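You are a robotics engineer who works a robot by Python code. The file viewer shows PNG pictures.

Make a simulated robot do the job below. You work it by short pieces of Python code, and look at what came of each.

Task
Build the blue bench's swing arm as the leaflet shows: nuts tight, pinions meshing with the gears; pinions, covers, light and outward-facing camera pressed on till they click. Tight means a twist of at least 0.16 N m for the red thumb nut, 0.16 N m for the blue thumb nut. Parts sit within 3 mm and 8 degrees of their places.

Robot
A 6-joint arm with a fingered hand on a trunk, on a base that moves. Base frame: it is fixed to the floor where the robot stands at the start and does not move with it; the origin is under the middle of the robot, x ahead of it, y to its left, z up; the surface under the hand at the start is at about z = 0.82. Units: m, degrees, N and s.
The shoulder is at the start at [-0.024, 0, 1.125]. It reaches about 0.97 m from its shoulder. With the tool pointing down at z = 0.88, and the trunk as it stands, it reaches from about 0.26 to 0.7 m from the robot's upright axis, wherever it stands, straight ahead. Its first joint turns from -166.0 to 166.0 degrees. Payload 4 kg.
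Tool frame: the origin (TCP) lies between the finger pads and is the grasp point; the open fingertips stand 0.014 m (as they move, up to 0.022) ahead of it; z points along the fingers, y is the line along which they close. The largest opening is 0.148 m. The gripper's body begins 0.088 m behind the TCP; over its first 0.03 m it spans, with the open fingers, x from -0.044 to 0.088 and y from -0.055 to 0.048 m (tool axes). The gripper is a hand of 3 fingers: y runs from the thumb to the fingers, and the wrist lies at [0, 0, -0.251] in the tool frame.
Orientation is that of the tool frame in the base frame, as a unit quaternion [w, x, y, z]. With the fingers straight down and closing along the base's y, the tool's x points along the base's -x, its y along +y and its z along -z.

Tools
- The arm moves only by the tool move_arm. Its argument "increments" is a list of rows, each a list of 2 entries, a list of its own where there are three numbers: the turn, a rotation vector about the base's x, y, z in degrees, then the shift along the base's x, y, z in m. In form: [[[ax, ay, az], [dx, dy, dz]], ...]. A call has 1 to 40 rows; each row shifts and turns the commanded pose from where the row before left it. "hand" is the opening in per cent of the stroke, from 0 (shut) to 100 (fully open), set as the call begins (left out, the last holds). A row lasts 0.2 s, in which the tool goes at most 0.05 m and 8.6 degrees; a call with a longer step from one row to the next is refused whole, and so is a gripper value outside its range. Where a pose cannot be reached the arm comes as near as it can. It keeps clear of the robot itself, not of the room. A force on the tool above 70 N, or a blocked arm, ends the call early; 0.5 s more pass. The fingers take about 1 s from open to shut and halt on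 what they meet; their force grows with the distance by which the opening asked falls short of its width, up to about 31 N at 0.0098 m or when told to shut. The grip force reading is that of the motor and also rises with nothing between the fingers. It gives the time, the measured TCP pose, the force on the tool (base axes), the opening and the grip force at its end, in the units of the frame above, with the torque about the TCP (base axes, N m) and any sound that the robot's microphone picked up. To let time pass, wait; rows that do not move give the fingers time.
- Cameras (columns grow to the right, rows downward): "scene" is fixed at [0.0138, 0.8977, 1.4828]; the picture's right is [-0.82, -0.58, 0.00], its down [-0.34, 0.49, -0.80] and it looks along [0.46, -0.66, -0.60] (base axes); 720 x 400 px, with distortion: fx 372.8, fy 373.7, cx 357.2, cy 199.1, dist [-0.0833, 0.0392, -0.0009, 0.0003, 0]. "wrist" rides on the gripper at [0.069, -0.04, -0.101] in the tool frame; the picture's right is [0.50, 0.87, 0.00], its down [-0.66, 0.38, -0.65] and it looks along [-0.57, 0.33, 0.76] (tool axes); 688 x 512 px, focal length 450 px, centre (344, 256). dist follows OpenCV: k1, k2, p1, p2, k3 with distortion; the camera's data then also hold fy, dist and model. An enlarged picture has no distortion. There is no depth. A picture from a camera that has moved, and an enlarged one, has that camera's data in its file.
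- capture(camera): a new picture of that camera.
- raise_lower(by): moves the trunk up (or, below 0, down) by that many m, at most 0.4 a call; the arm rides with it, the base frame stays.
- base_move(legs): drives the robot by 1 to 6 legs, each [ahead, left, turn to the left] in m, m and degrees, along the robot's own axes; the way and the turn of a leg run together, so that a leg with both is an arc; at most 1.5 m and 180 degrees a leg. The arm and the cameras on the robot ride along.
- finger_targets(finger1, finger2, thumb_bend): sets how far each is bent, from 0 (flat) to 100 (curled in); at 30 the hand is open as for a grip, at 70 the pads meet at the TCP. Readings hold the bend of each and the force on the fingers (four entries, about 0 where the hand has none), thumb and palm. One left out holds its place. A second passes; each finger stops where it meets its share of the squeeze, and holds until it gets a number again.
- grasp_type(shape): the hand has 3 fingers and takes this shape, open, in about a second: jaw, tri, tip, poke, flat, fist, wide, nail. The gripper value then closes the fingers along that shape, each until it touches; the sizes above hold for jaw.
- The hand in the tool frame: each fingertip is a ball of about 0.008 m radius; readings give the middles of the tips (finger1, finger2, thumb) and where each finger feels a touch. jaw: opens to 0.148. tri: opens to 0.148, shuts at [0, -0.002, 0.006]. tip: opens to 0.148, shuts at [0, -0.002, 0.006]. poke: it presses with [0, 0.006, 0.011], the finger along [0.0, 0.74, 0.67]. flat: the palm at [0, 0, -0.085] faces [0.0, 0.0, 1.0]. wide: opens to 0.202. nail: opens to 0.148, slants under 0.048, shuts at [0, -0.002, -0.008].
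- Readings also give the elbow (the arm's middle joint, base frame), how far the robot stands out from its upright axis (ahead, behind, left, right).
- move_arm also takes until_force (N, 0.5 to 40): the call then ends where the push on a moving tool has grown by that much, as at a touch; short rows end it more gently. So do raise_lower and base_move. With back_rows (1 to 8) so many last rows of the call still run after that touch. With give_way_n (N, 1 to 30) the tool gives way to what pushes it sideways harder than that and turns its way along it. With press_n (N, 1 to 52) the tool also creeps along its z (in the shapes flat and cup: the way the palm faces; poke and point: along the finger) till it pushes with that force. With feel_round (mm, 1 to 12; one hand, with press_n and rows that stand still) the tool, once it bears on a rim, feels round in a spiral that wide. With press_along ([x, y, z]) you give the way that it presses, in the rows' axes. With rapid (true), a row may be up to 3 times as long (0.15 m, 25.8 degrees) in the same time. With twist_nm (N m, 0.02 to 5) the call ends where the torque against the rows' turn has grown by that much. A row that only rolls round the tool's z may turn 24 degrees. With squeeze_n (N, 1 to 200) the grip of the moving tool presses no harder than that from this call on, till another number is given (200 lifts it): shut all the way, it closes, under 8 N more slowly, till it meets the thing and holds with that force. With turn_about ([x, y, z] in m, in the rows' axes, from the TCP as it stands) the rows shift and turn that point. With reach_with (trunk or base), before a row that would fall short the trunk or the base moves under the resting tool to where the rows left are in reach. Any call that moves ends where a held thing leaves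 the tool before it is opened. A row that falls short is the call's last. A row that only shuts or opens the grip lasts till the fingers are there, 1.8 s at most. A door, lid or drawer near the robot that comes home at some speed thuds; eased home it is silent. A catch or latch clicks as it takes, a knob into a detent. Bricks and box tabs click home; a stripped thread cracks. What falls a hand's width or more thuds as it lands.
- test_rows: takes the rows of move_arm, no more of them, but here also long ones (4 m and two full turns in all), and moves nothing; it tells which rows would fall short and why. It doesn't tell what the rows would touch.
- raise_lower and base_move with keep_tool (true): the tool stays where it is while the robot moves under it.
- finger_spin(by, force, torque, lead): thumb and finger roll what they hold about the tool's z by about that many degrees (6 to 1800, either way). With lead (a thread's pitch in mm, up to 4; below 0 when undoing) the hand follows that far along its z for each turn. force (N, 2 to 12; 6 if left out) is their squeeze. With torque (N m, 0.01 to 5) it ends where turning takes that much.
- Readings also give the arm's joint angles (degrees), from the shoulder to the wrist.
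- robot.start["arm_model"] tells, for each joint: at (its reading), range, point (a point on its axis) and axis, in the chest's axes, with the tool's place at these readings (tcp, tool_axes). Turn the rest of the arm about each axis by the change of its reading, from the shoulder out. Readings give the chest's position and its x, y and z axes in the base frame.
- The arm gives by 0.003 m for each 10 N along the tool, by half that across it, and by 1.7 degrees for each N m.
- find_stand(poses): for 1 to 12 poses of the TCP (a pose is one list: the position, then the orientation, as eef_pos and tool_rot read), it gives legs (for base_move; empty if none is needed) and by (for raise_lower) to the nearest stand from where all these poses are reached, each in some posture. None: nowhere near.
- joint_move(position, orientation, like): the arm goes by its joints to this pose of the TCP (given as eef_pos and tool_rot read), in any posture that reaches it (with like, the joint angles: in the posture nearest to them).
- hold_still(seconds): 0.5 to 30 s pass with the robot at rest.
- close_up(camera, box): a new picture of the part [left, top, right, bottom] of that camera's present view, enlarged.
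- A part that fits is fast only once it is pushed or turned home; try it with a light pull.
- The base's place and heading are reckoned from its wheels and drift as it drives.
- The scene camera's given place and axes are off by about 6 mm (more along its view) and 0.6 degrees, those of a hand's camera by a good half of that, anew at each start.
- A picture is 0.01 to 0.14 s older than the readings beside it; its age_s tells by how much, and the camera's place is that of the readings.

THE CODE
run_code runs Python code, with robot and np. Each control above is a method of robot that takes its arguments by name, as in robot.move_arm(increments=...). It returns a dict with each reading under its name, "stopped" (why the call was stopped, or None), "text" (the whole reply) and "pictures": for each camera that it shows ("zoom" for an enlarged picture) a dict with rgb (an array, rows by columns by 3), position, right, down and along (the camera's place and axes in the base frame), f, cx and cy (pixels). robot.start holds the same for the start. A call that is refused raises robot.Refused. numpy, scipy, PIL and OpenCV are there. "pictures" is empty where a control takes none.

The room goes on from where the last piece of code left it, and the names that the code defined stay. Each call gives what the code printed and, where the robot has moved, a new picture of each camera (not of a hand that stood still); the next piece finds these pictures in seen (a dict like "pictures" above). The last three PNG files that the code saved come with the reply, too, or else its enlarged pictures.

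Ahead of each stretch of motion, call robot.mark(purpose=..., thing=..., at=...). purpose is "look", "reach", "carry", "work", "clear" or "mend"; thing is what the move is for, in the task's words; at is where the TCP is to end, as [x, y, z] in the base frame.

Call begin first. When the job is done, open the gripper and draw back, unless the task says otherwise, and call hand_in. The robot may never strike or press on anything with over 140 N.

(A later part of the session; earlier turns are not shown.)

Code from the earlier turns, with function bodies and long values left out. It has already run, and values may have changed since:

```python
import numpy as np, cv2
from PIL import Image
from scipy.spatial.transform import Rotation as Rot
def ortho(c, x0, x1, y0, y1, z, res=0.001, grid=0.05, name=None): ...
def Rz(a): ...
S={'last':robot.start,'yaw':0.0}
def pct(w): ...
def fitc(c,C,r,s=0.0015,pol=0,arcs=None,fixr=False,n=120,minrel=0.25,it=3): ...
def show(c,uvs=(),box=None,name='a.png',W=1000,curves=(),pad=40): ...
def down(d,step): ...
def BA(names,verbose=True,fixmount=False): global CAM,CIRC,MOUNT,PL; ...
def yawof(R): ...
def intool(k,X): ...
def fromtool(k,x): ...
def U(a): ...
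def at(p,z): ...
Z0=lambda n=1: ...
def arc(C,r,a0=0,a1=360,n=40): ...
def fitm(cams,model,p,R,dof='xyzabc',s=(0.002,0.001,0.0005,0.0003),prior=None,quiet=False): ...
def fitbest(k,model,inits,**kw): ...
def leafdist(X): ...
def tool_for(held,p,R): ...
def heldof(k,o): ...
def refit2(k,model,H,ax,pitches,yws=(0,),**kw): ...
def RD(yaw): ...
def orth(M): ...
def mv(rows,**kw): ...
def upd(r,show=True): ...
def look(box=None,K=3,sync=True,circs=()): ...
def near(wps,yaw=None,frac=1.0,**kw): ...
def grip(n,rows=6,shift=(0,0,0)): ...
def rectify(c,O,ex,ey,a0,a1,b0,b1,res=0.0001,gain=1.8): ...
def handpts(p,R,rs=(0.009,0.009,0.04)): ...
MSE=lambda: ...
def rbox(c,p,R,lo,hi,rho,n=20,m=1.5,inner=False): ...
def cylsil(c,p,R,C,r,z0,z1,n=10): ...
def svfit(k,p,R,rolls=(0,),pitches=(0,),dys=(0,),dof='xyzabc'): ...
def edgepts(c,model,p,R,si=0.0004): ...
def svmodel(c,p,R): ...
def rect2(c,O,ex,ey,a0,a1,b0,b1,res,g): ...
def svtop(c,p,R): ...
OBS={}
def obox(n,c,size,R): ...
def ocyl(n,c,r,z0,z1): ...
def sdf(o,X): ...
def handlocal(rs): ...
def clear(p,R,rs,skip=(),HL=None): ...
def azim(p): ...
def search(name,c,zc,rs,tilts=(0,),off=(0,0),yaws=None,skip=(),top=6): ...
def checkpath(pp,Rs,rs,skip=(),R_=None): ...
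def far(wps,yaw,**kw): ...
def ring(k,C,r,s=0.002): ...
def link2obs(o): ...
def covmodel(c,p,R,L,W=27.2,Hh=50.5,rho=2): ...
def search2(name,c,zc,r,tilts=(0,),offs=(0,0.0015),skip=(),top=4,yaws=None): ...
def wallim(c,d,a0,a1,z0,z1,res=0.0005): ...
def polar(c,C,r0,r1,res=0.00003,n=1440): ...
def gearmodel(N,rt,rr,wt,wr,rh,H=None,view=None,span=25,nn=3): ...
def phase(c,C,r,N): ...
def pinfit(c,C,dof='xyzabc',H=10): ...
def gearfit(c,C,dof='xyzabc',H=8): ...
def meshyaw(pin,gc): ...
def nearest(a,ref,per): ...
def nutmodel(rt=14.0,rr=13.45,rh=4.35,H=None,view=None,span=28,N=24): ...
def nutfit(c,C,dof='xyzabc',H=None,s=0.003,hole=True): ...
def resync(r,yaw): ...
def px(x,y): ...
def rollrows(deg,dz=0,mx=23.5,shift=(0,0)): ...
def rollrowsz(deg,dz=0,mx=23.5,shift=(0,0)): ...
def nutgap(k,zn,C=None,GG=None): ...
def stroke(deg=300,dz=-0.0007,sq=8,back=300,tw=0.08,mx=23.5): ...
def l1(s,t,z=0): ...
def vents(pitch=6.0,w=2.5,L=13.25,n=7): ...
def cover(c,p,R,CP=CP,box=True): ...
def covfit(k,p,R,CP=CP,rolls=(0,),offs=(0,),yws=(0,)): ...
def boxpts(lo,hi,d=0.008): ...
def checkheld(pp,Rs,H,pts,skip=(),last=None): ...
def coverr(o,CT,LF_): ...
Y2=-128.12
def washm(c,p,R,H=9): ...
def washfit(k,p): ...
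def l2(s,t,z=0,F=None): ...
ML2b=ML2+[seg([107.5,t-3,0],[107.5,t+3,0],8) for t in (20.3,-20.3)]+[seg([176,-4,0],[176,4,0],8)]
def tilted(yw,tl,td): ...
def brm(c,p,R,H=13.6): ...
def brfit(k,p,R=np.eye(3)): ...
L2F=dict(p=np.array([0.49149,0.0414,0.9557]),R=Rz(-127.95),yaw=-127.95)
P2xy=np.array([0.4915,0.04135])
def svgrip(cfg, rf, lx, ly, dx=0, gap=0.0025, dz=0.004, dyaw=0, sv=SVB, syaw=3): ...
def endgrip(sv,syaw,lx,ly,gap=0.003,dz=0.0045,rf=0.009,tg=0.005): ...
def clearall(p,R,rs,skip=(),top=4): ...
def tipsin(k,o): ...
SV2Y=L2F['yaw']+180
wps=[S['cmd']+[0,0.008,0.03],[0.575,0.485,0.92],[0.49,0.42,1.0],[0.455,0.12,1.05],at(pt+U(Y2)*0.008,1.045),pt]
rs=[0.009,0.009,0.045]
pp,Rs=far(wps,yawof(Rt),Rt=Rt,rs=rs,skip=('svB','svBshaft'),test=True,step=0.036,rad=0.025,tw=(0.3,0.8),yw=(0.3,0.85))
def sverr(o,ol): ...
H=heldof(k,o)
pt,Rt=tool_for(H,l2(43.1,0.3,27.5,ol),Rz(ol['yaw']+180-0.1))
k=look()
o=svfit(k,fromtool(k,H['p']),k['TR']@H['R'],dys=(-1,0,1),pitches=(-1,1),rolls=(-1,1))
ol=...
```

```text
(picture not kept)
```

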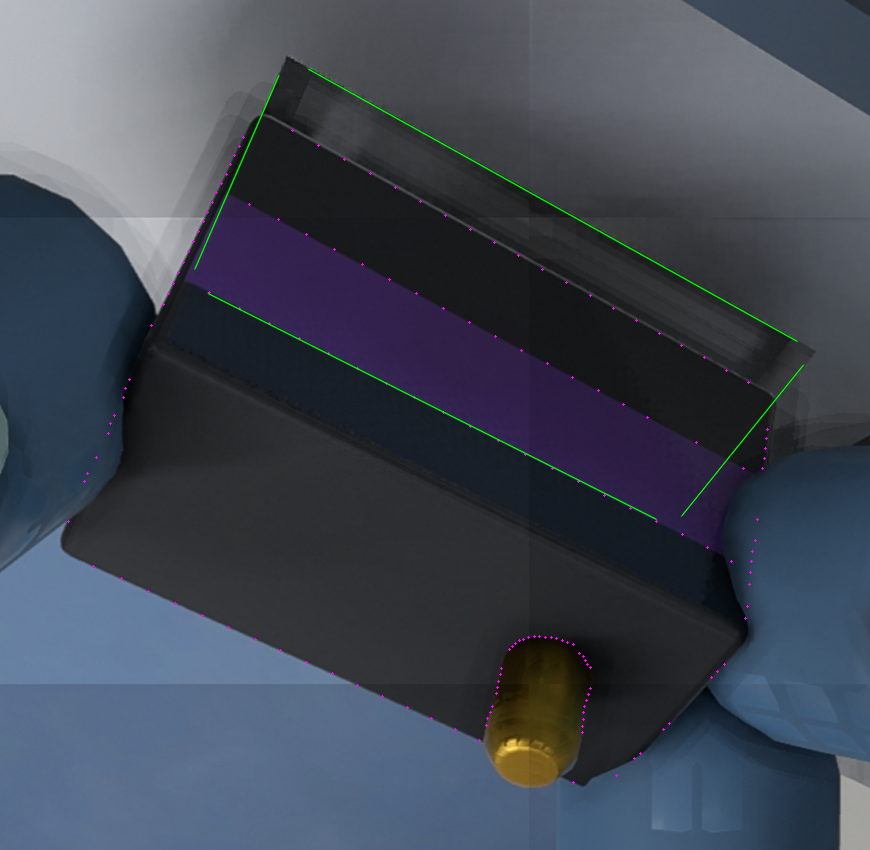

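```python
H=heldof(k,o)
d=ol['R']@np.array([-0.0007,-0.0012,-0.002])
r=mv([[[0,0,0.2],[float(x) for x in d]]]+Z0(1),until_force=2.5)
k=look(box=[130,0,560,280])
o=svfit(k,fromtool(k,H['p']),k['TR']@H['R'],dys=(-1,0,1),pitches=(-1,1),rolls=(-1,1))
ML2c=[ML2b[i] for i in (0,1,2,5,7,8,9)]
ol=fitbest(k,ML2c,[(L2F['p']+[dx,dy,0],ol['R']) for dx in (-0.001,0.001) for dy in (-0.001,0.001)],dof='xyzc',s=(0.002,0.001,0.0005,0.0003));print(ol['res'])
sverr(o,ol)
show(k,[o['uv'],ol['uv']],curves=[ol['curves'][i] for i in (3,4,5)],name='a.png',pad=50);None
```

```text
t 368.2 F [-0.6, 0.3, -0.1] M [0.01, -0.03, 0.01] op 0.0366 g 9.9 ff [5.4, 5.0, 9.0, 0.0] q [25, 6, 129, 1, 26, -78] []
  aim [0.4763 0.0247 0.9836] -36.68 | meas [0.475  0.0246 0.9845] d mm [-1.2 -0.1  0.9] yaw -36.79 tilt [ 9.5  -7.25]
locate w122 leaf 0 shift [0. 0. 0.] [0. 0. 0.] rms 0.00 TCP [0.47503 0.02462 0.98455] tilt [ 9.5  -7.25] yaw -36.79
  actual-command mm [-0.5 -1.3  0.6]
fit p [0.46395 0.00796 0.98325] yaw 52.04 zaxis deg [-0.28  0.2 ] inl 129 / 200 rms 0.066 sd [0.12 0.07 0.14 5.02 5.21 6.47]
fit p [0.49031 0.04176 0.9563 ] yaw -127.57 zaxis deg [0. 0.] inl 80 / 233 rms 0.054 sd [0.13 0.08 0.2  1.16]
{0: (9, -0.04), 1: (26, 0.01), 2: (17, -0.0), 3: (15, -0.04), 4: (3, 0.07), 5: (10, -0.05), 6: (0, None)}
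  bottom error shaft end/mid/far (s,t,z) [[0.36, -0.0, 1.95], [0.36, -0.14, 1.95], [0.36, -0.27, 1.94]] yaw -0.39
at 368 s; pictures: scene, wrist, t.png, a.png
```

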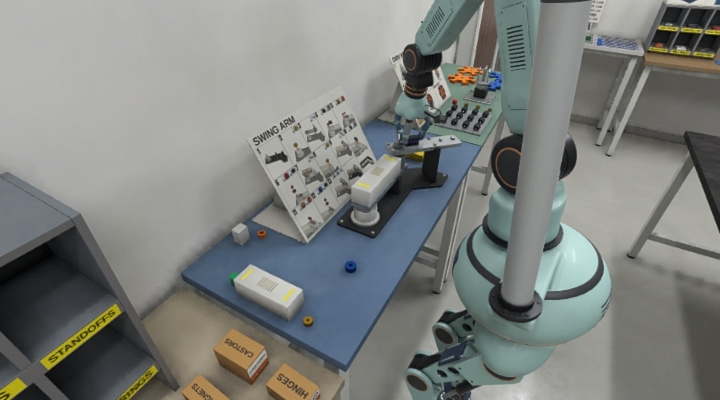

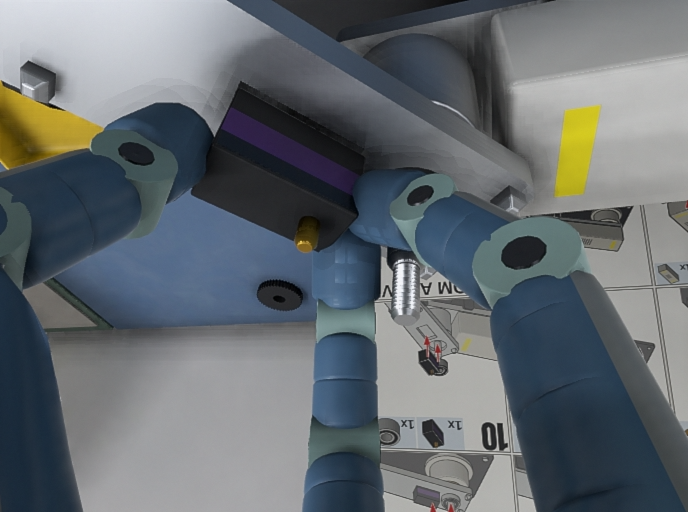

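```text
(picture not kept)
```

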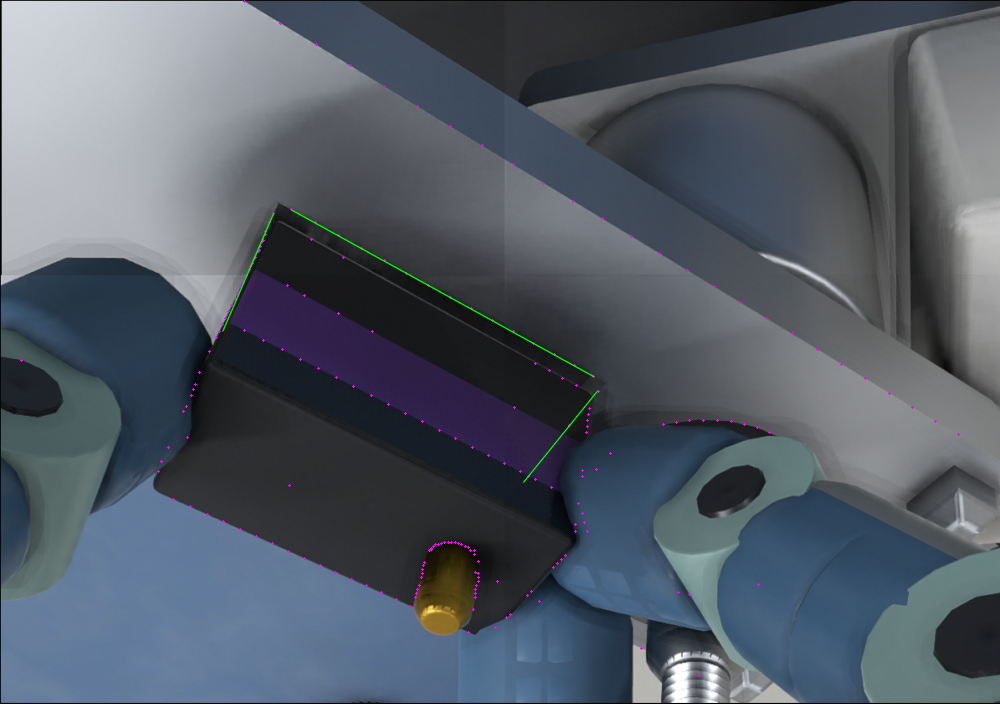

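```python
H=heldof(k,o)
d=ol['R']@np.array([-0.0002,0,-0.0012])
r=mv([[[0,0,0.15],[float(x) for x in d]]]+down(0.0096,0.0012),until_force=3.5);print(r.get('touch'))
k=look(box=[130,0,560,280])
best=None
for dp in (-2,0,2):
    p_=fromtool(k,H['p']);R_=k['TR']@H['R']@Rot.from_rotvec([0,np.radians(dp),0]).as_matrix()
    o_=fitm(k,svtop(k,p_,R_),p_,R_,s=(0.001,0.0005,0.0003),quiet=True)
    if best is None or len(o_['uv'])>len(best['uv']):best=o_
o=best;print(o['p'],np.degrees(o['R'][:2,2]),len(o['uv']))
ol=fitbest(k,ML2c[:4],[(ol['p']+[dx,dy,0],ol['R']) for dx in (-0.001,0.001) for dy in (-0.001,0.001)],dof='xyzc',s=(0.002,0.001,0.0005,0.0003));print(ol['res'])
sverr(o,ol);sverr(o,L2F)
show(k,[o['uv'],ol['uv']],name='a.png',pad=50);None
```

```text
t 369.9 F [0.9, -0.1, 1.9] M [0.03, 0.02, 0.04] op 0.0366 g 10.9 ff [7.2, 5.6, 9.3, 0.0] q [25, 7, 130, 1, 25, -79] ["stopped in row 6: the force on the tool changed by as much as was asked; the commanded pose now lies on the row's line, as far along as the tool got"]
  aim [0.4752 0.0248 0.9737] -36.64 | meas [0.4754 0.0256 0.9802] d mm [0.2 0.8 6.4] yaw -36.28 tilt [ 9.61 -7.16]
[[0.0056, 0.0031, 0.0103], [-0.0068, 0.0009, 0.0078], [-0.0003, -0.0404, 0.0061]]
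locate w123 leaf 0 shift [0. 0. 0.] [0. 0. 0.] rms 0.00 TCP [0.4754  0.02556 0.98017] tilt [ 9.61 -7.16] yaw -36.28
  actual-command mm [0. 0. 0.]
[0.46504062 0.00856076 0.97836522] [-1.80005815  0.17577374] 113
fit p [0.49047 0.04023 0.95394] yaw -127.51 zaxis deg [0. 0.] inl 63 / 195 rms 0.048 sd [0.25 0.1  0.31 1.17]
{0: (5, 0.07), 1: (27, -0.0), 2: (16, -0.06), 3: (15, -0.0)}
  bottom error shaft end/mid/far (s,t,z) [[-2.31, -0.4, -0.23], [-2.31, -0.22, -0.56], [-2.31, -0.04, -0.89]] yaw 0.52
  bottom error shaft end/mid/far (s,t,z) [[-0.76, -0.33, -1.99], [-0.76, 0.01, -2.32], [-0.77, 0.34, -2.65]] yaw 0.95
at 370 s; pictures: scene, wrist, t.png, a.png
```

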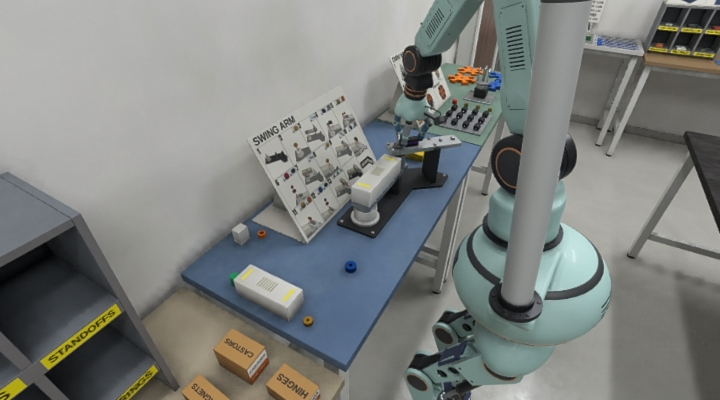

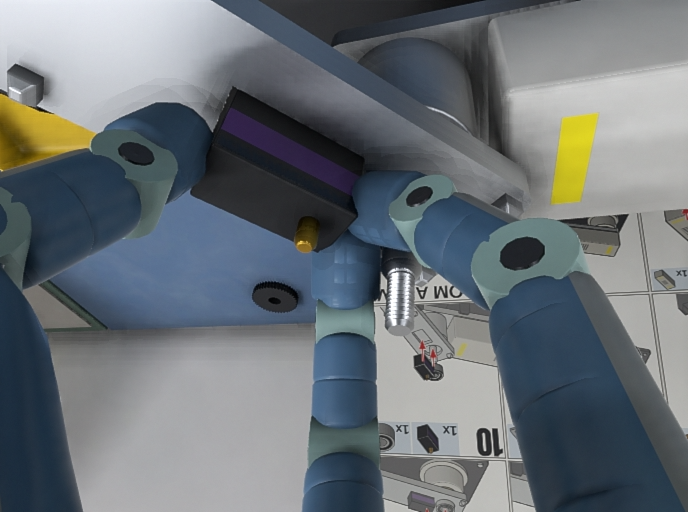

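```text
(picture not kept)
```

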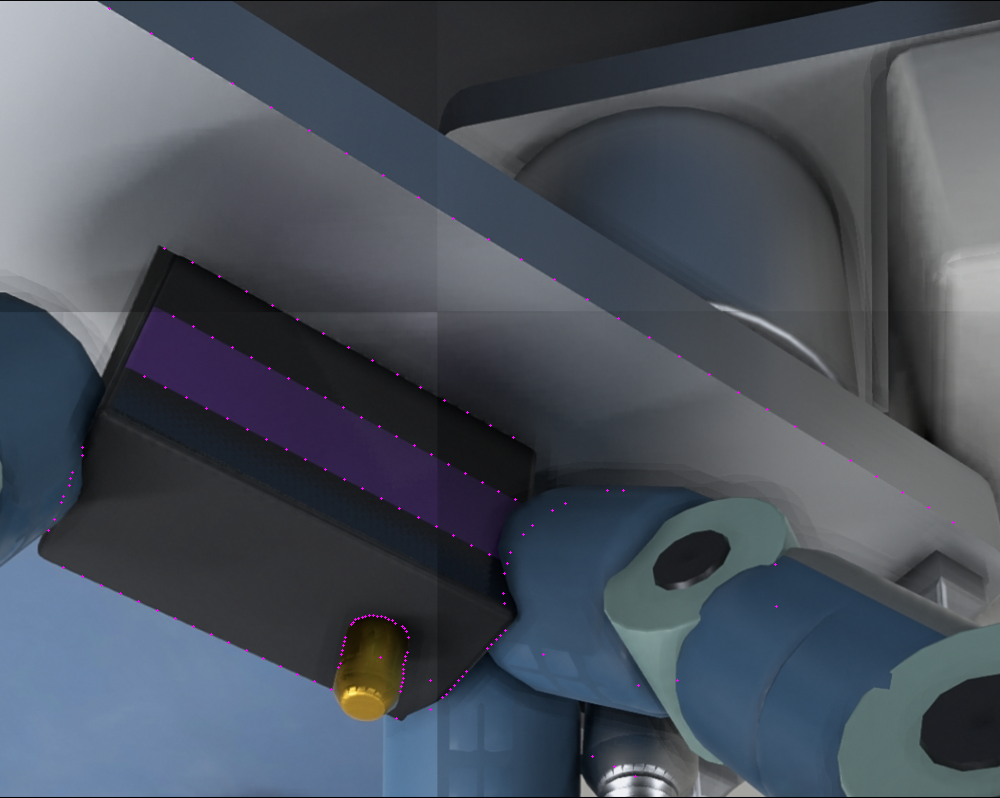

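```python
robot.mark(purpose='clear',thing='servo',at=[0.473,0.022,1.03])
r=robot.finger_targets(finger1=64,finger2=64,thumb_bend=45);upd(r);print(r['fingertips'],r.get('touch'))
k=look(box=[130,0,560,280])
def svseat(k,ol):
    best=None
    for dz in (0,2,4):
      for dt in (-1,1):
        p_=l2(42.5,dt,18+dz,ol);R_=Rz(ol['yaw']+180)
        o_=fitm(k,svtop(k,p_,R_),p_,R_,s=(0.0015,0.001,0.0005,0.0003),quiet=True)
        if best is None or len(o_['uv'])>len(best['uv']):best=o_
    print('servo in link',(ol['R'].T@(best['p']-ol['p'])*1e3).round(2),'tilt',np.degrees(best['R'][:2,2]).round(2),len(best['uv']));return best
o=svseat(k,L2F)
show(k,[o['uv']],curves=o['curves'],name='a.png',pad=100);None
```

```text
t 371.2 F [-0.3, -1.2, 2.5] M [0.05, -0.02, 0.0] op 0.0511 g 1.3 ff [2.2, 0.1, 0.0, 0.0] q [25, 7, 130, 1, 25, -78] ['mean force: [0.05, -0.23, 0.89]']
[[0.0138, 0.0101, 0.0065], [-0.0144, 0.0089, 0.0073], [0.0001, -0.055, 0.0064]] [[0.01, 0.0133, 0.0155], None, None]
locate w124 leaf 0 shift [0. 0. 0.] [0. 0. 0.] rms 0.00 TCP [0.47534 0.02555 0.98022] tilt [ 9.6  -7.16] yaw -36.29
  actual-command mm [-0.1 -0.   0. ]
servo in link [43.68 -0.52 18.42] tilt [-0.95  0.63] 117
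at 371 s; pictures: scene, wrist, t.png, a.png
```

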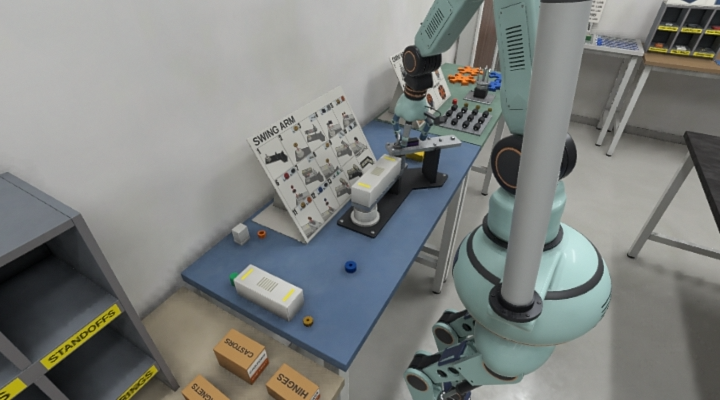

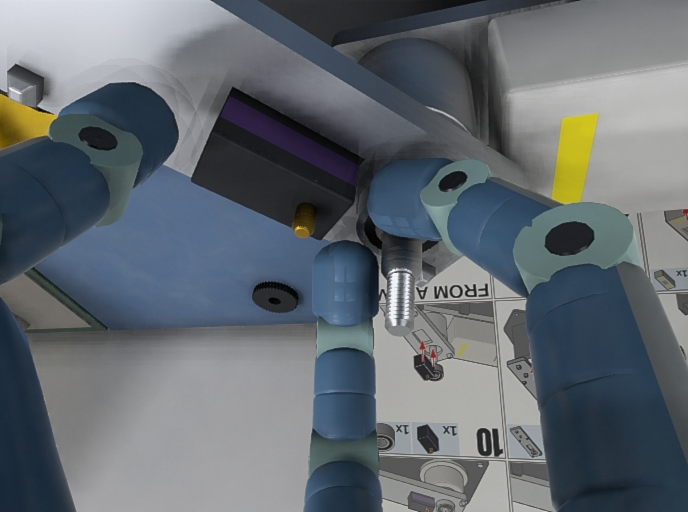

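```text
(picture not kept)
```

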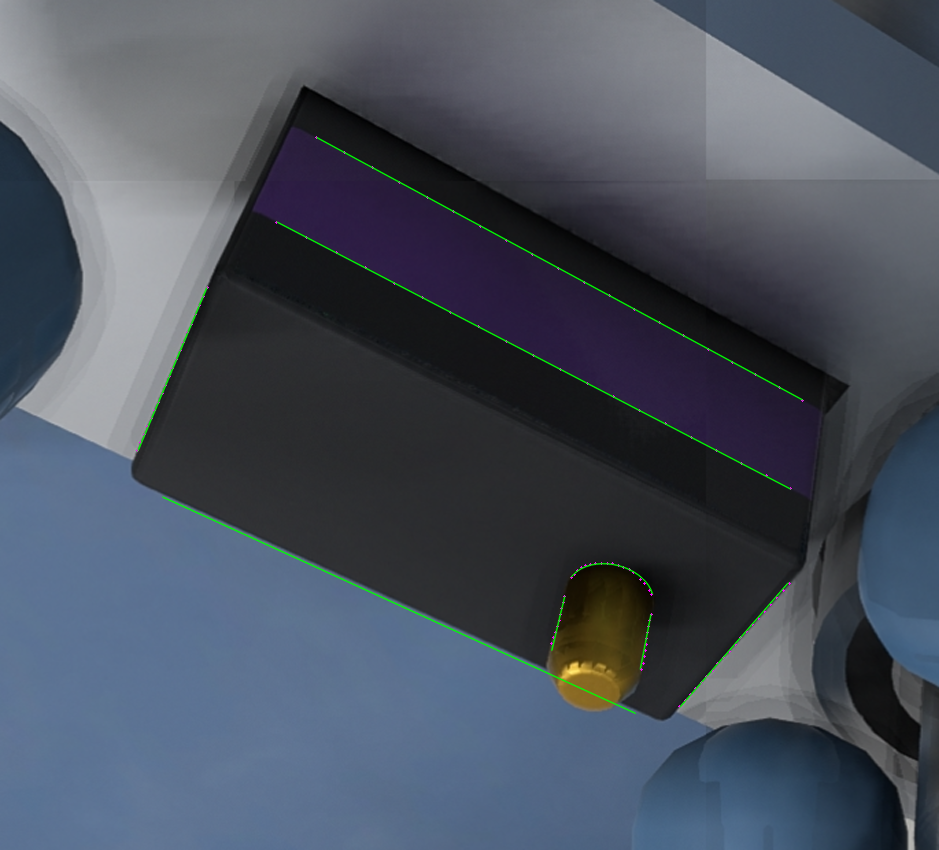

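```python
obox('sv2',l2(43,0,9,L2F),[0.04,0.02,0.018],L2F['R']);ocyl('sv2shaft',l2(32.4,0,0,L2F),0.003,0.97,0.9825)
for n in ('cam_a','w68','w35','w2'):
    try:
        f=fitc(CAM[n],[0.647,0.460,0.832],0.01005,s=0.003);print(n,f['C'].round(4),f['r'],f['n'])
    except Exception as e: print(n,e)
ca=CAM['cam_a']
ims=[ortho(CAM[n],0.63,0.71,0.45,0.55,z_,res=0.0002,grid=0.01) for n,z_ in (('cam_a',0.864),('cam_a',0.82),('w70',0.864),('w70',0.82))]
Image.fromarray(np.clip(np.vstack([np.hstack(ims[:2]),np.hstack(ims[2:])])*1.5,0,255).astype(np.uint8)).save('a.png')
```

```text
cam_a [0.6472 0.4607 0.832 ] 0.010003275862242839 117
w68 [0.6473 0.4606 0.832 ] 0.010023161002470103 117
w35 [0.6453 0.4589 0.832 ] 0.009947570669857832 119
w2 [0.6456 0.4635 0.832 ] 0.00679035923661531 27
at 371 s; pictures: a.png
```

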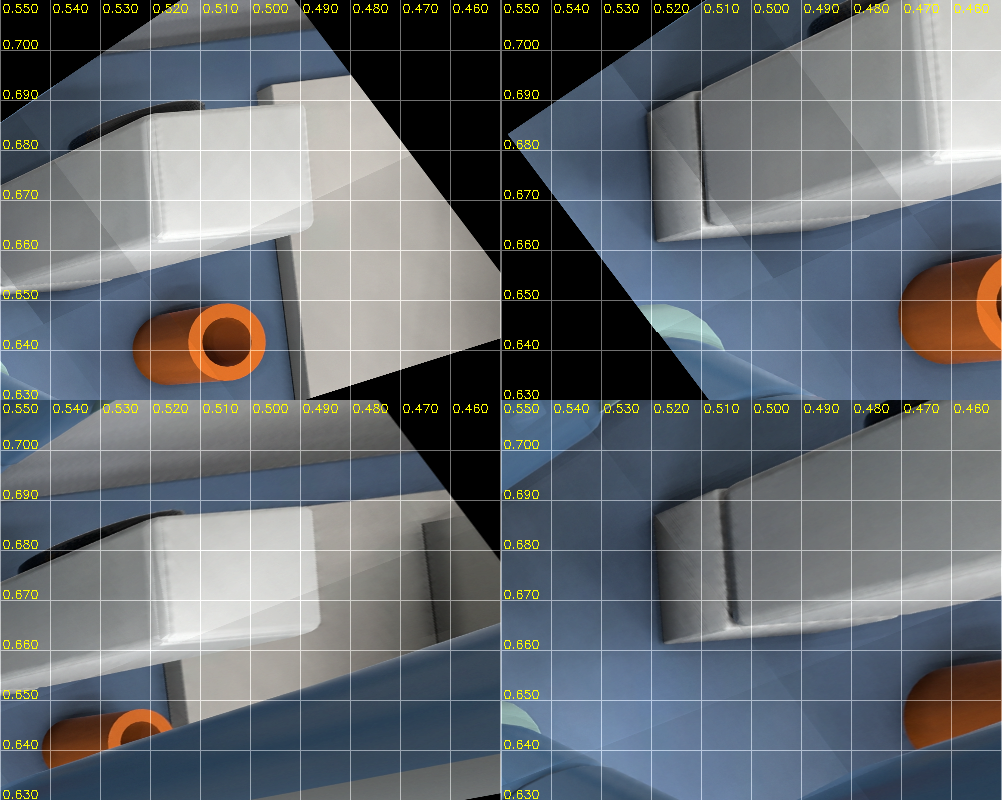

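```python
SPB=np.array([0.6466,0.4600,0.832]);CAMB=np.array([0.675,0.5035,0.864])
obox('cambox',CAMB-[0,0,0.022],[0.0265,0.0325,0.044],Rz(4));ocyl('spB',SPB,0.01,0.82,0.832)
search2('spB',SPB,0.8305,0.0225,tilts=(0,4,7,10),offs=(0,),top=6)
```

```text
spB tilt 0 [((-0.006, 'leaflet', 'wrist'), -190, 0, 0, 0), ((-0.006, 'leaflet', 'wrist'), -185, 0, 0, 0), ((-0.006, 'leaflet', 'wrist'), -180, 0, 0, 0), ((-0.006, 'leaflet', 'wrist'), -175, 0, 0, 0), ((-0.006, 'leaflet', 'wrist'), -170, 0, 0, 0), ((-0.006, 'leaflet', 'wrist'), -165, 0, 0, 0)]
spB tilt 4 [((0.0101, 'leaflet', 'body'), -170, 120, 0, 0), ((0.0101, 'leaflet', 'body'), -160, 120, 0, 0), ((0.0101, 'leaflet', 'body'), -50, 120, 0, 0), ((0.0101, 'leaflet', 'body'), -40, 120, 0, 0), ((0.0101, 'leaflet', 'body'), 70, 120, 0, 0), ((0.0101, 'leaflet', 'body'), 80, 120, 0, 0)]
spB tilt 7 [((0.0133, 'sheet', 'f2'), -45, 90, 0, 0), ((0.0133, 'sheet', 'f0'), 75, 90, 0, 0), ((0.0127, 'sheet', 'f2'), -45, 120, 0, 0), ((0.0125, 'sheet', 'f1'), -165, 120, 0, 0), ((0.0125, 'sheet', 'f0'), 75, 120, 0, 0), ((0.0123, 'wall', 'cam'), -165, 90, 0, 0)]
spB tilt 10 [((0.0137, 'cambox', 'f0'), -45, 90, 0, 0), ((0.0137, 'cambox', 'f1'), 75, 90, 0, 0), ((0.0131, 'cambox', 'f0'), -45, 60, 0, 0), ((0.0131, 'sheet', 'f2'), -40, 60, 0, 0), ((0.0131, 'cambox', 'f1'), 75, 60, 0, 0), ((0.0131, 'sheet', 'f0'), 80, 60, 0, 0)]
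at 371 s; pictures: none, as the robot has not moved
```

```python
RS=tilted(-45,4.5,115);gp=at(SPB,0.8308)-RS@[0,0,0.006];hov=gp-RS@[0,0,0.045]+[-0.002,0.003,0]
d=U(Y2)*0.002
r=mv([[[0,0,0],[0,0,0.004]],[[0,0,0],[float(d[0]/2),float(d[1]/2),0.012]],[[0,0,0],[float(d[0]/2),float(d[1]/2),0.016]]])
wps=[at(S['cmd'],1.04),[0.47,0.20,1.035],[0.52,0.45,0.985],[0.60,0.49,0.93],hov-RS@[0,0,0.02]+[-0.003,0.006,0],hov]
robot.mark(purpose='reach',thing='spacer',at=[float(x) for x in gp])
r=far(wps,-45,Rt=RS,rs=0.0225,yw=(0.15,0.8),tw=(0.15,0.6),step=0.038,rad=0.03,hand=pct(0.029),need=0.002,test=True)
pp,Rs=r;assert checkpath(pp,Rs,[0.0225]*3,('post2',))>0.008
r=far(wps,-45,Rt=RS,yw=(0.15,0.8),tw=(0.15,0.6),step=0.038,rad=0.03,hand=pct(0.029))
k=look()
a,b=ring(k,SPB,0.01005,s=0.003)
```

```text
t 372.3 F [-0.7, 0.9, -0.5] M [0.01, -0.02, -0.03] op 0.0524 g 0.1 ff [0.1, 0.0, 0.0, 0.0] q [26, 3, 128, 2, 31, -80] []
  aim [0.4741 0.024  1.0122] -36.29 | meas [0.4734 0.0237 1.0132] d mm [-0.7 -0.3  1. ] yaw -36.32 tilt [ 9.49 -7.21]
  path clearance ((0.0046, 'leaflet', 'body'), 22) of 22 rows; end (0.0046, 'leaflet', 'body')
22 every row is in reach
fingertips at the last pose, as now bent (base frame): [[0.638, 0.485, 0.874], [0.66, 0.461, 0.876], [0.604, 0.428, 0.878]]
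  path clearance ((0.0046, 'leaflet', 'body'), 22) of 22 rows; end (0.0046, 'leaflet', 'body')
Traceback (most recent call last):
  File "code203", line 7, in <module>
    pp,Rs=r;assert checkpath(pp,Rs,[0.0225]*3,('post2',))>0.008
                   ^^^^^^^^^^^^^^^^^^^^^^^^^^^^^^^^^^^^^^^^^^^^
AssertionError
at 372 s; pictures: scene, wrist
```

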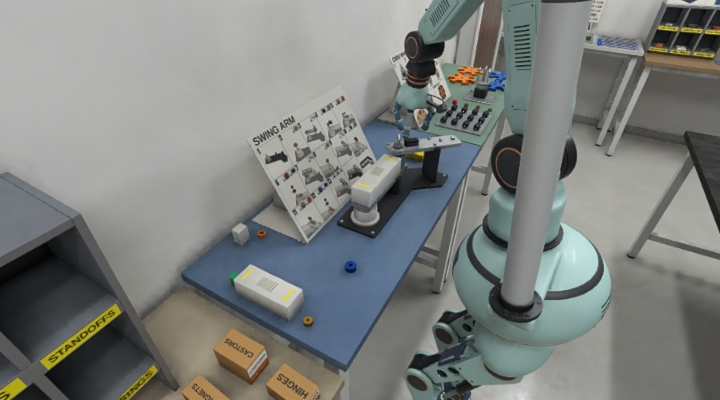

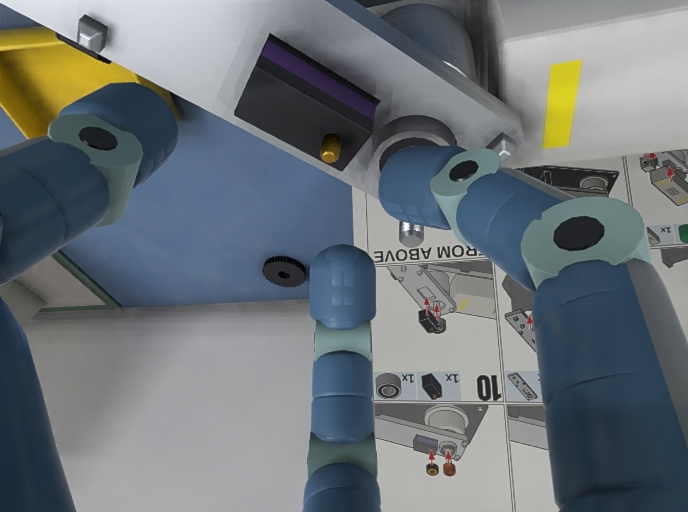

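```python
for tl in (4.5,6):
  RS=tilted(-45,tl,110);gp=at(SPB,0.8308)-RS@[0,0,0.006]
  for dx,dy,dz in [(-0.004,0.008,0.03),(-0.006,0.012,0.03),(-0.008,0.012,0.035),(-0.003,0.005,0.02),(0,0,0.012),(0,0,0)]:
    print(tl,dx,dy,dz,clearall(gp+[dx,dy,dz],RS,[0.0225]*3,('spB',),3))
```

```text
4.5 -0.004 0.008 0.03 [(8.0, 'leaflet', 'body'), (12.1, 'leaflet', 'f2'), (15.2, 'cambox', 'f1')]
4.5 -0.006 0.012 0.03 [(11.2, 'cambox', 'f1'), (11.6, 'leaflet', 'body'), (14.6, 'leaflet', 'f2')]
4.5 -0.008 0.012 0.035 [(11.2, 'leaflet', 'body'), (11.5, 'cambox', 'f1'), (12.2, 'leaflet', 'f2')]
4.5 -0.003 0.005 0.02 [(8.2, 'leaflet', 'body'), (13.2, 'leaflet', 'f2'), (16.0, 'cambox', 'f0')]
4.5 0 0 0.012 [(7.5, 'leaflet', 'body'), (12.8, 'leaflet', 'neck'), (13.6, 'cambox', 'f0')]
4.5 0 0 0 [(11.3, 'leaflet', 'body'), (12.6, 'leaflet', 'wrist'), (12.8, 'sheet', 'f2')]
6 -0.004 0.008 0.03 [(10.8, 'leaflet', 'body'), (13.2, 'leaflet', 'f2'), (15.2, 'cambox', 'f1')]
6 -0.006 0.012 0.03 [(11.1, 'cambox', 'f1'), (14.6, 'leaflet', 'body'), (15.5, 'leaflet', 'f2')]
6 -0.008 0.012 0.035 [(11.5, 'cambox', 'f1'), (12.8, 'leaflet', 'f2'), (13.5, 'leaflet', 'body')]
6 -0.003 0.005 0.02 [(10.3, 'leaflet', 'body'), (14.6, 'leaflet', 'f2'), (16.0, 'cambox', 'f0')]
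6 0 0 0.012 [(10.0, 'leaflet', 'body'), (13.6, 'cambox', 'f0'), (15.2, 'leaflet', 'f2')]
6 0 0 0 [(12.9, 'sheet', 'f2'), (13.2, 'leaflet', 'body'), (13.6, 'cambox', 'f0')]
at 372 s; pictures: none, as the robot has not moved
```

```python
RS=tilted(-45,5.5,110);gp=at(SPB,0.831)-RS@[0,0,0.006];hov=gp+[-0.005,0.010,0.029]
wps=[at(S['cmd'],1.04),[0.47,0.20,1.035],[0.51,0.46,0.985],[0.59,0.51,0.935],hov+[-0.012,0.016,0.028],hov]
pp,Rs=far(wps,-45,Rt=RS,rs=0.0225,yw=(0.15,0.8),tw=(0.15,0.6),step=0.038,rad=0.025,test=True)
assert checkpath(pp,Rs,[0.0225]*3,('post2',))>0.008
r=far(wps,-45,Rt=RS,yw=(0.15,0.8),tw=(0.15,0.6),step=0.038,rad=0.025,hand=pct(0.029))
k=look()
a,b=ring(k,SPB,0.01005,s=0.003)
```

```text
path clearance ((0.0094, 'post2', 'f1'), 1) of 24 rows; end (0.0118, 'leaflet', 'body')
24 every row is in reach
fingertips at the last pose, as now bent (base frame): [[0.636, 0.489, 0.858], [0.659, 0.465, 0.861], [0.602, 0.432, 0.863]]
  path clearance ((0.0094, 'cambox', 'f1'), 22) of 24 rows; end (0.0118, 'leaflet', 'body')
t 377.6 F [-0.6, -0.4, -0.2] M [0.0, 0.01, 0.0] op 0.0299 g 0.0 ff [0.1, 0.0, 0.0, 0.0] q [-29, 47, 77, -12, 50, -8] []
  aim [0.6414 0.4705 0.866 ] -45.25 | meas [0.6409 0.4722 0.8669] d mm [-0.5  1.7  1. ] yaw -45.01 tilt [ 1.6  -5.19]
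locate w125 leaf 0 shift [0. 0. 0.] [0. 0. 0.] rms 0.00 TCP [0.64092 0.47224 0.86693] tilt [ 1.6  -5.19] yaw -45.01
  actual-command mm [-0.5  1.7  1. ]
  ring at [0.64565 0.46006 0.832  ] r 9.97 n 92 | by size [0.6463  0.45972 0.83097] | in tool [-8.99 -3.68 36.01] [-9.6  -3.41 37.09]
at 378 s; pictures: scene, wrist, t.png
```

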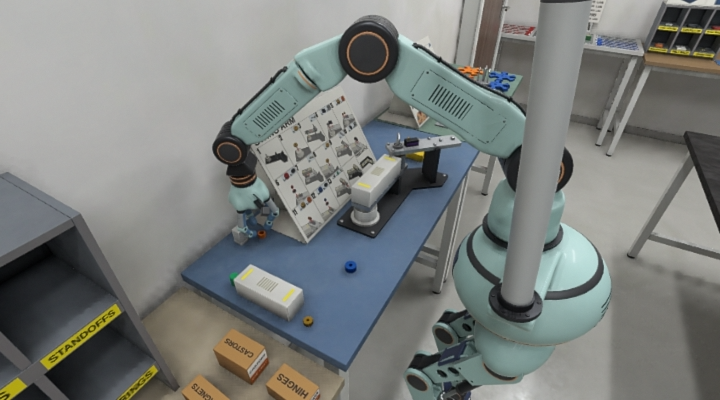

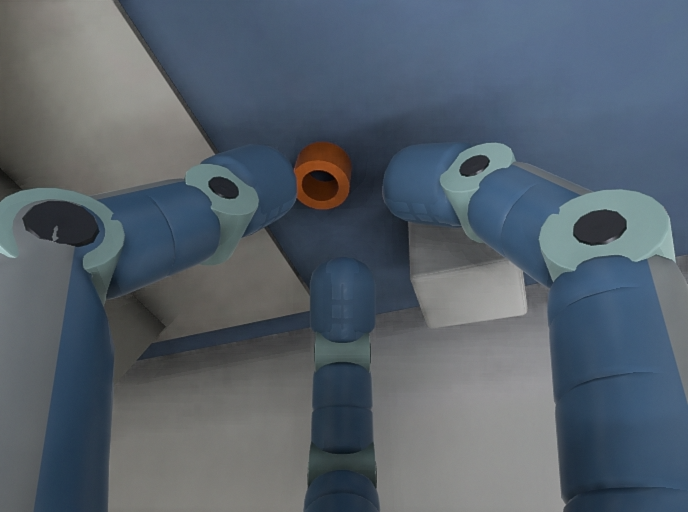

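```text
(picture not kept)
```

```python
SPB=np.array([0.646,0.4599,0.8315]);RS=tilted(-45,5,110);gp=at(SPB,0.8308)-RS@[0,0,0.006]
r=near([gp-RS@[0,0,0.014],gp],Rt=RS,step=0.008,rad=0.005,until_force=3)
k=look()
def spm(c,p,R,H=12):
    v=R.T@(c['p']-p);a=np.degrees(np.arctan2(v[1],v[0]))
    return [arc([0,0,0],10.02,n=60),arc([0,0,0],6.3,n=50),arc([0,0,-H],10.02,a-45,a+45,30)]
def spfit(k,p,R=np.eye(3),dof='xyzab'):
    o=fitbest(k,spm(k,p,R)[:2],[(p+[dx,dy,0],R) for dx in (-0.0015,0,0.0015) for dy in (-0.0015,0,0.0015)],s=(0.001,0.0005),dof='xyz')
    o=fitm(k,spm(k,o['p'],o['R']),o['p'],o['R'],dof=dof,s=(0.001,0.0005,0.0003,0.0002));print('  in tool',(intool(k,o['p'])*1e3).round(2),np.degrees(k['TR'].T@o['R'][:,2])[:2].round(2),o['res']);return o
o=spfit(k,SPB);T=tipsin(k,o)
```

```text
t 379.5 F [0.3, 0.5, 1.0] M [-0.03, -0.01, -0.01] op 0.0299 g 0.1 ff [0.4, 0.0, 0.0, 0.0] q [-27, 50, 78, -11, 47, -10] []
  aim [0.6458 0.4604 0.8368] -44.88 | meas [0.6458 0.4603 0.8361] d mm [-0.1 -0.1 -0.7] yaw -45.03 tilt [ 1.69 -4.43]
locate w126 leaf 0 shift [0. 0. 0.] [0. 0. 0.] rms 0.00 TCP [0.64577 0.46034 0.83612] tilt [ 1.69 -4.43] yaw -45.03
  actual-command mm [-0.4  1.1  0. ]
fit p [0.64601 0.46017 0.8316 ] yaw 0.00 zaxis deg [0. 0.] inl 109 / 110 rms 0.029 sd [0.2  0.08 0.25]
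fit p [0.64614 0.46012 0.83145] yaw -0.00 zaxis deg [-0.15 -0.01] inl 140 / 140 rms 0.029 sd [0.13 0.06 0.18 6.94 4.88]
  in tool [-0.06  0.27  4.68] [-4.23 -2.05] {0: (60, 0.01), 1: (50, -0.03), 2: (30, 0.01)}
  tips in part [[-5.5, 21.9, -2.1], [21.3, -6.3, 0.6], [-16.0, -15.4, -0.5]]
at 380 s; pictures: scene, wrist, t.png
```

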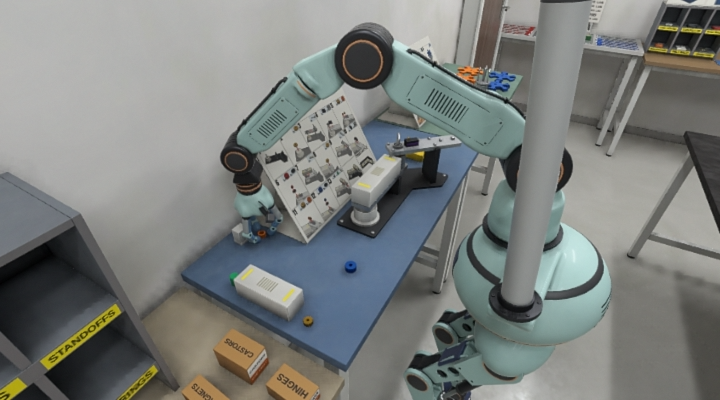

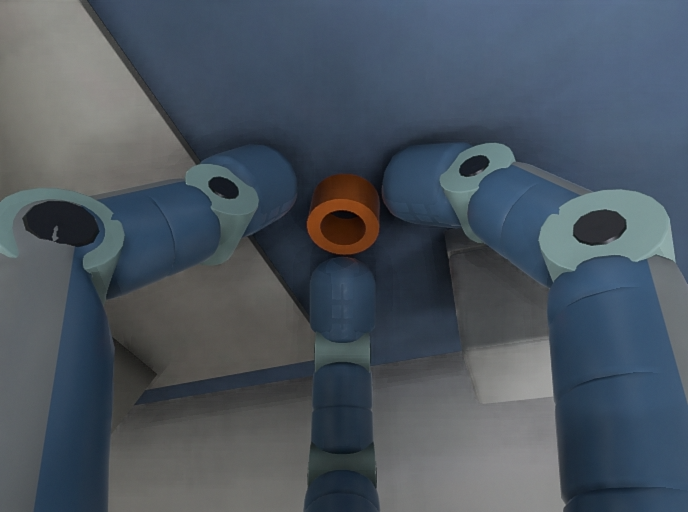

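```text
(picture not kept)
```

```python
r=grip(8,shift=(0,0,-0.001))
k=look(box=[250,130,440,300],K=4)
o=spfit(k,o['p']);T=tipsin(k,o)
```

```text
t 380.8 F [0.5, 0.1, 0.7] M [0.04, 0.02, -0.01] op 0.0186 g 7.9 ff [7.3, 5.8, 5.8, 0.1] q [-27, 50, 78, -11, 46, -10] ['mean force: [0.0, 0.24, 1.53]']
  aim [0.6458 0.4603 0.8351] -45.03 | meas [0.6463 0.4614 0.834 ] d mm [ 0.5  1.  -1.2] yaw -45.04 tilt [ 1.68 -4.43]
  tips [[0.0146, 0.0077, 0.0046], [-0.0147, 0.0083, 0.0049], [0.0005, -0.0139, 0.0051]] [[0.0093, 0.003, 0.0047], [-0.0083, 0.0062, 0.0051], [0.0007, -0.0086, 0.0048]]
locate w127 leaf 0 shift [0. 0. 0.] [0. 0. 0.] rms 0.00 TCP [0.64626 0.46137 0.83396] tilt [ 1.68 -4.43] yaw -45.04
  actual-command mm [ 0.2  1.8 -1.1]
fit p [0.6457  0.46218 0.83179] yaw 0.00 zaxis deg [0. 0.] inl 76 / 110 rms 0.068 sd [0.43 0.15 0.55]
fit p [0.64638 0.46197 0.831  ] yaw 0.02 zaxis deg [-0.89  2.2 ] inl 124 / 140 rms 0.054 sd [ 0.17  0.08  0.23 11.9   6.23]
  in tool [0.56 0.61 2.91] [-2.14 -1.02] {0: (48, 0.02), 1: (50, -0.04), 2: (26, 0.01)}
  tips in part [[-4.9, 14.9, -2.3], [16.2, -5.5, -1.6], [-10.2, -10.4, -1.9]]
at 381 s; pictures: scene, wrist, t.png
```

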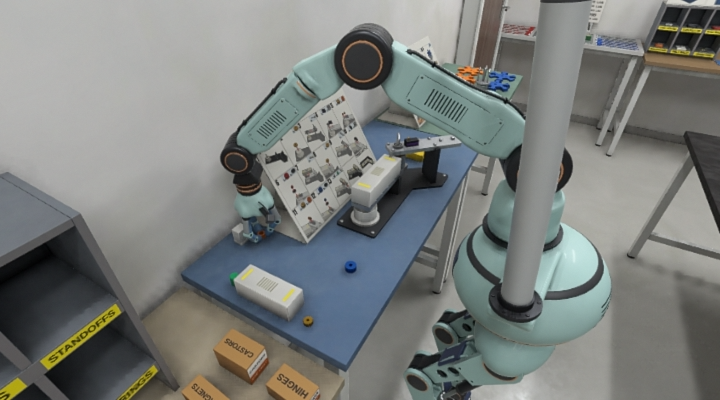

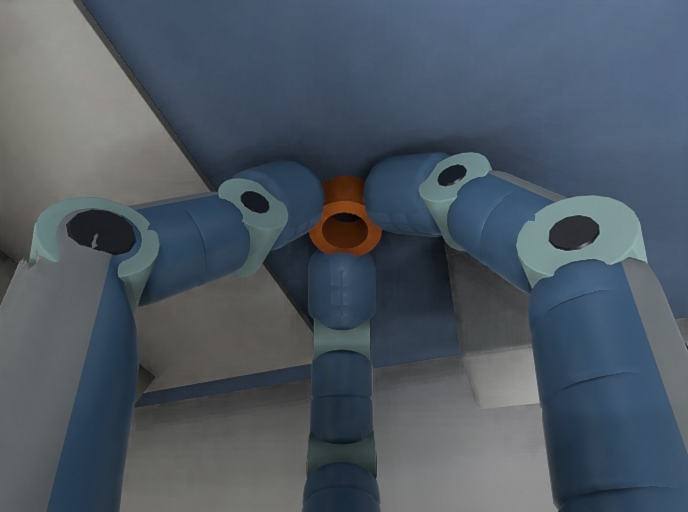

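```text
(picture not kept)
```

```python
H=heldof(k,o);OBS.pop('spB')
pt,Rt=tool_for(H,at(P2xy,1.0004+0.006+0.012),Rz(67));print(pt,yawof(Rt),np.degrees(Rt[:2,2]))
wps=[S['cmd']+[-0.002,0.004,0.018],hov+[-0.012,0.016,0.028],[0.59,0.51,0.935],[0.51,0.46,0.985],[0.48,0.2,1.035],at(pt,1.04)+[0,0.012,0],pt]
robot.mark(purpose='carry',thing='spacer',at=[float(pt[0]),float(pt[1]),0.978])
r=far(wps,yawof(Rt),Rt=Rt,rs=0.016,step=0.038,rad=0.025,tw=(0.35,0.8),yw=(0.3,0.9),need=0.007)
k=look()
o=spfit(k,fromtool(k,H['p']),k['TR']@H['R'])
print((o['p']-at(P2xy,1.0004))*1e3)
ob_=brfit(k,at(P2xy,0.9632))
```

```text
[0.49212376 0.04100288 1.02133853] 21.90236643763301 [ 2.36433491 -0.14566889]
  path clearance ((0.008, 'post2', 'f0'), 24) of 24 rows; end (0.008, 'post2', 'f0')
t 386.0 F [-0.1, -0.1, -0.8] M [-0.01, -0.01, 0.01] op 0.0176 g 8.6 ff [7.4, 5.8, 5.5, 0.0] q [24, 8, 118, 5, 45, -139] []
  aim [0.4921 0.041  1.0213] 21.85 | meas [0.4903 0.0423 1.0211] d mm [-1.8  1.3 -0.2] yaw 21.78 tilt [ 2.47 -0.36]
locate w128 leaf 168 shift [1.35 0.71 0.22] [0.1  0.07 0.06] rms 0.24 TCP [0.4917  0.04304 1.02133] tilt [ 2.39 -0.26] yaw 21.84
  actual-command mm [-0.4  2.  -0. ]
fit p [0.49096 0.04337 1.01858] yaw 66.93 zaxis deg [-0.03  0.11] inl 90 / 110 rms 0.061 sd [0.21 0.23 0.38]
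fit p [0.49111 0.04353 1.01829] yaw 66.93 zaxis deg [-0.12 -0.18] inl 122 / 140 rms 0.059 sd [0.13 0.15 0.26 8.81 9.82]
  in tool [0.47 0.73 3.  ] [-1.95 -1.25] {0: (48, 0.03), 1: (50, -0.05), 2: (24, 0.0)}
[-0.38605875  2.18358861 17.89387838]
fit p [0.49138 0.04186 0.96355] yaw -0.00 zaxis deg [0.08 0.07] inl 198 / 240 rms 0.048 sd [0.12 0.13 0.35 7.7  8.56]
fit p [0.49144 0.04192 0.9634 ] yaw -0.00 zaxis deg [-0.09 -0.13] inl 235 / 270 rms 0.055 sd [0.09 0.1  0.27 6.5  7.39]
  in tool [ 2.81  0.2  57.87] [-1.99 -1.22] {0: (56, 0.0), 1: (55, 0.01), 2: (55, -0.01), 3: (50, -0.04), 4: (19, 0.04)}
at 386 s; pictures: scene, wrist, t.png
```

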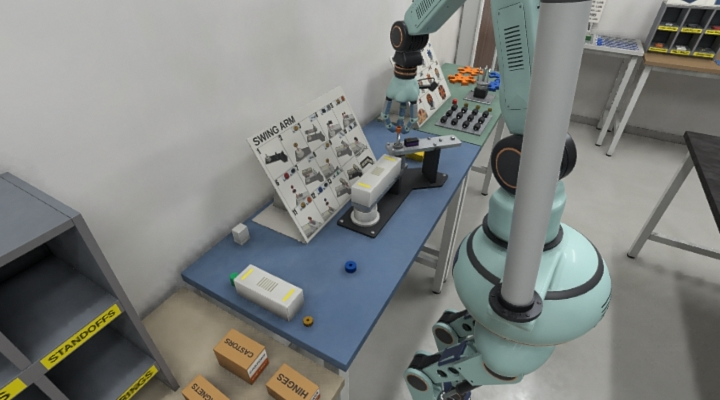

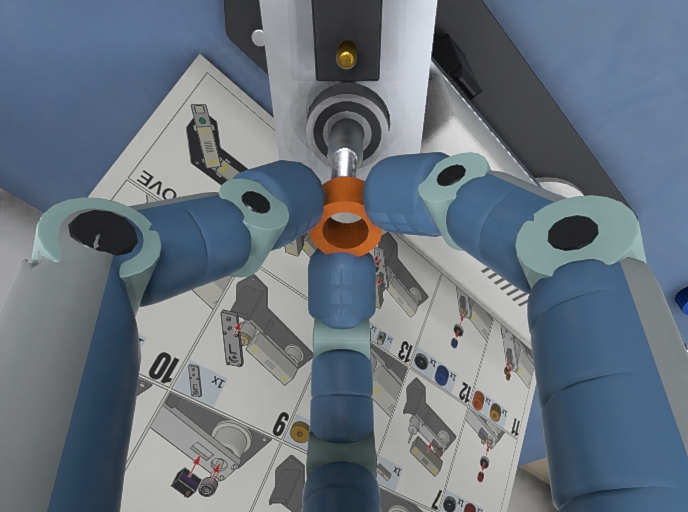

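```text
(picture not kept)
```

```python
H=heldof(k,o);P2xy=np.array([0.4914,0.0417])
r=mv([[[0,0,0],[0.0001,-0.001,-0.002]]]+down(0.018,0.0045),until_force=2.5)
k=look()
o=spfit(k,fromtool(k,H['p']),k['TR']@H['R'])
f=fitc(k,at(P2xy,1.0004),0.003,s=0.0008);print(f['C'],f['r'],f['n'])
print((o['p']-at(P2xy,1.0004))*1e3)
```

```text
t 387.4 F [-0.3, -0.1, 0.0] M [-0.03, 0.01, 0.0] op 0.0167 g 8.0 ff [7.6, 5.7, 5.5, 0.0] q [24, 10, 119, 6, 42, -139] []
  aim [0.4918 0.042  1.0013] 21.84 | meas [0.4929 0.0406 1.0021] d mm [ 1.1 -1.4  0.7] yaw 21.75 tilt [ 2.44 -0.39]
locate w129 leaf 146 shift [ 0.96  0.47 -0.1 ] [0.12 0.05 0.07] rms 0.19 TCP [0.49382 0.04109 1.00196] tilt [ 2.39 -0.27] yaw 21.81
  actual-command mm [1.7 0.5 0.6]
fit p [0.49292 0.04116 0.99916] yaw 66.91 zaxis deg [-0.11 -0.17] inl 89 / 110 rms 0.073 sd [0.24 0.27 0.46]
fit p [0.49315 0.0414  0.99879] yaw 66.89 zaxis deg [ 0.4  -1.51] inl 124 / 140 rms 0.053 sd [0.13 0.14 0.25 8.08 9.82]
  in tool [0.63 0.6  3.14] [-1.93 -2.68] {0: (50, 0.03), 1: (50, -0.04), 2: (24, -0.0)}
[0.49102101 0.04106994 1.0004    ] 0.0029663359533435387 104
[ 1.74861558 -0.30246527 -1.60852061]
at 387 s; pictures: scene, wrist, t.png
```

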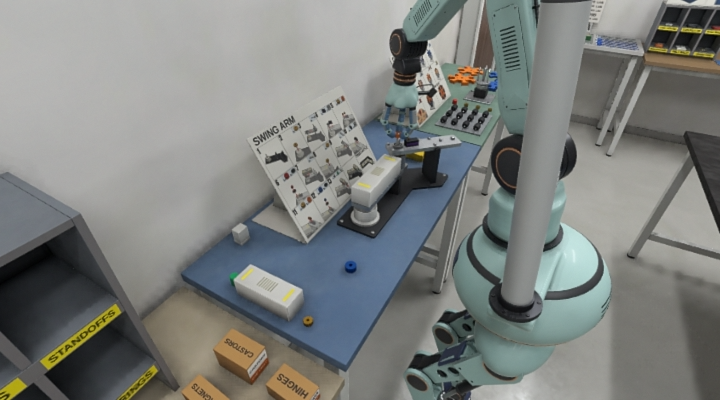

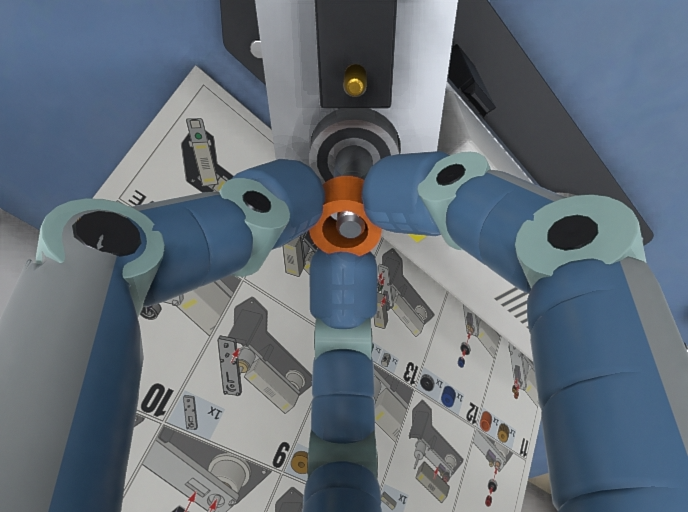

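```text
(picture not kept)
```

```python
H=heldof(k,o)
r=mv([[[0,0,0],[-0.0011,0,-0.001]]]+down(0.008,0.002)+down(0.009,0.003)+down(0.010,0.002),until_force=4.5);print(r.get('touch'))
k=look()
o=spfit(k,fromtool(k,H['p']),k['TR']@H['R'])
print((o['p']-at(P2xy,0.9632))*1e3)
```

```text
t 390.7 F [0.5, 0.6, 2.3] M [-0.02, 0.02, 0.04] op 0.0186 g 7.3 ff [8.1, 6.1, 6.1, 0.0] q [24, 12, 120, 6, 38, -140] ["stopped in row 13: the force on the tool changed by as much as was asked; the commanded pose now lies on the row's line, as far along as the tool got"]
  aim [0.4927 0.0411 0.974 ] 21.81 | meas [0.4916 0.0409 0.9778] d mm [-1.1 -0.2  3.8] yaw 21.78 tilt [ 2.43 -0.31]
[[0.0089, 0.0047, 0.0047], [-0.0083, 0.0069, 0.0048], [0.0012, -0.008, 0.0048]]
locate w130 leaf 120 shift [0.48 0.61 0.13] [0.02 0.01 0.03] rms 0.22 TCP [0.49213 0.04149 0.97792] tilt [ 2.42 -0.29] yaw 21.80
  actual-command mm [0.5 0.6 0.1]
fit p [0.49201 0.04247 0.97467] yaw 66.88 zaxis deg [ 0.37 -1.48] inl 75 / 110 rms 0.068 sd [0.24 0.25 0.41]
fit p [0.49167 0.0422  0.9752 ] yaw 66.89 zaxis deg [-0.1  0.2] inl 117 / 140 rms 0.062 sd [0.12 0.14 0.25 8.64 9.22]
  in tool [0.26 0.88 2.7 ] [-2.12 -0.94] {0: (52, 0.02), 1: (41, -0.05), 2: (24, -0.0)}
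[ 0.27220556  0.49996484 11.99931969]
at 391 s; pictures: scene, wrist, t.png
```

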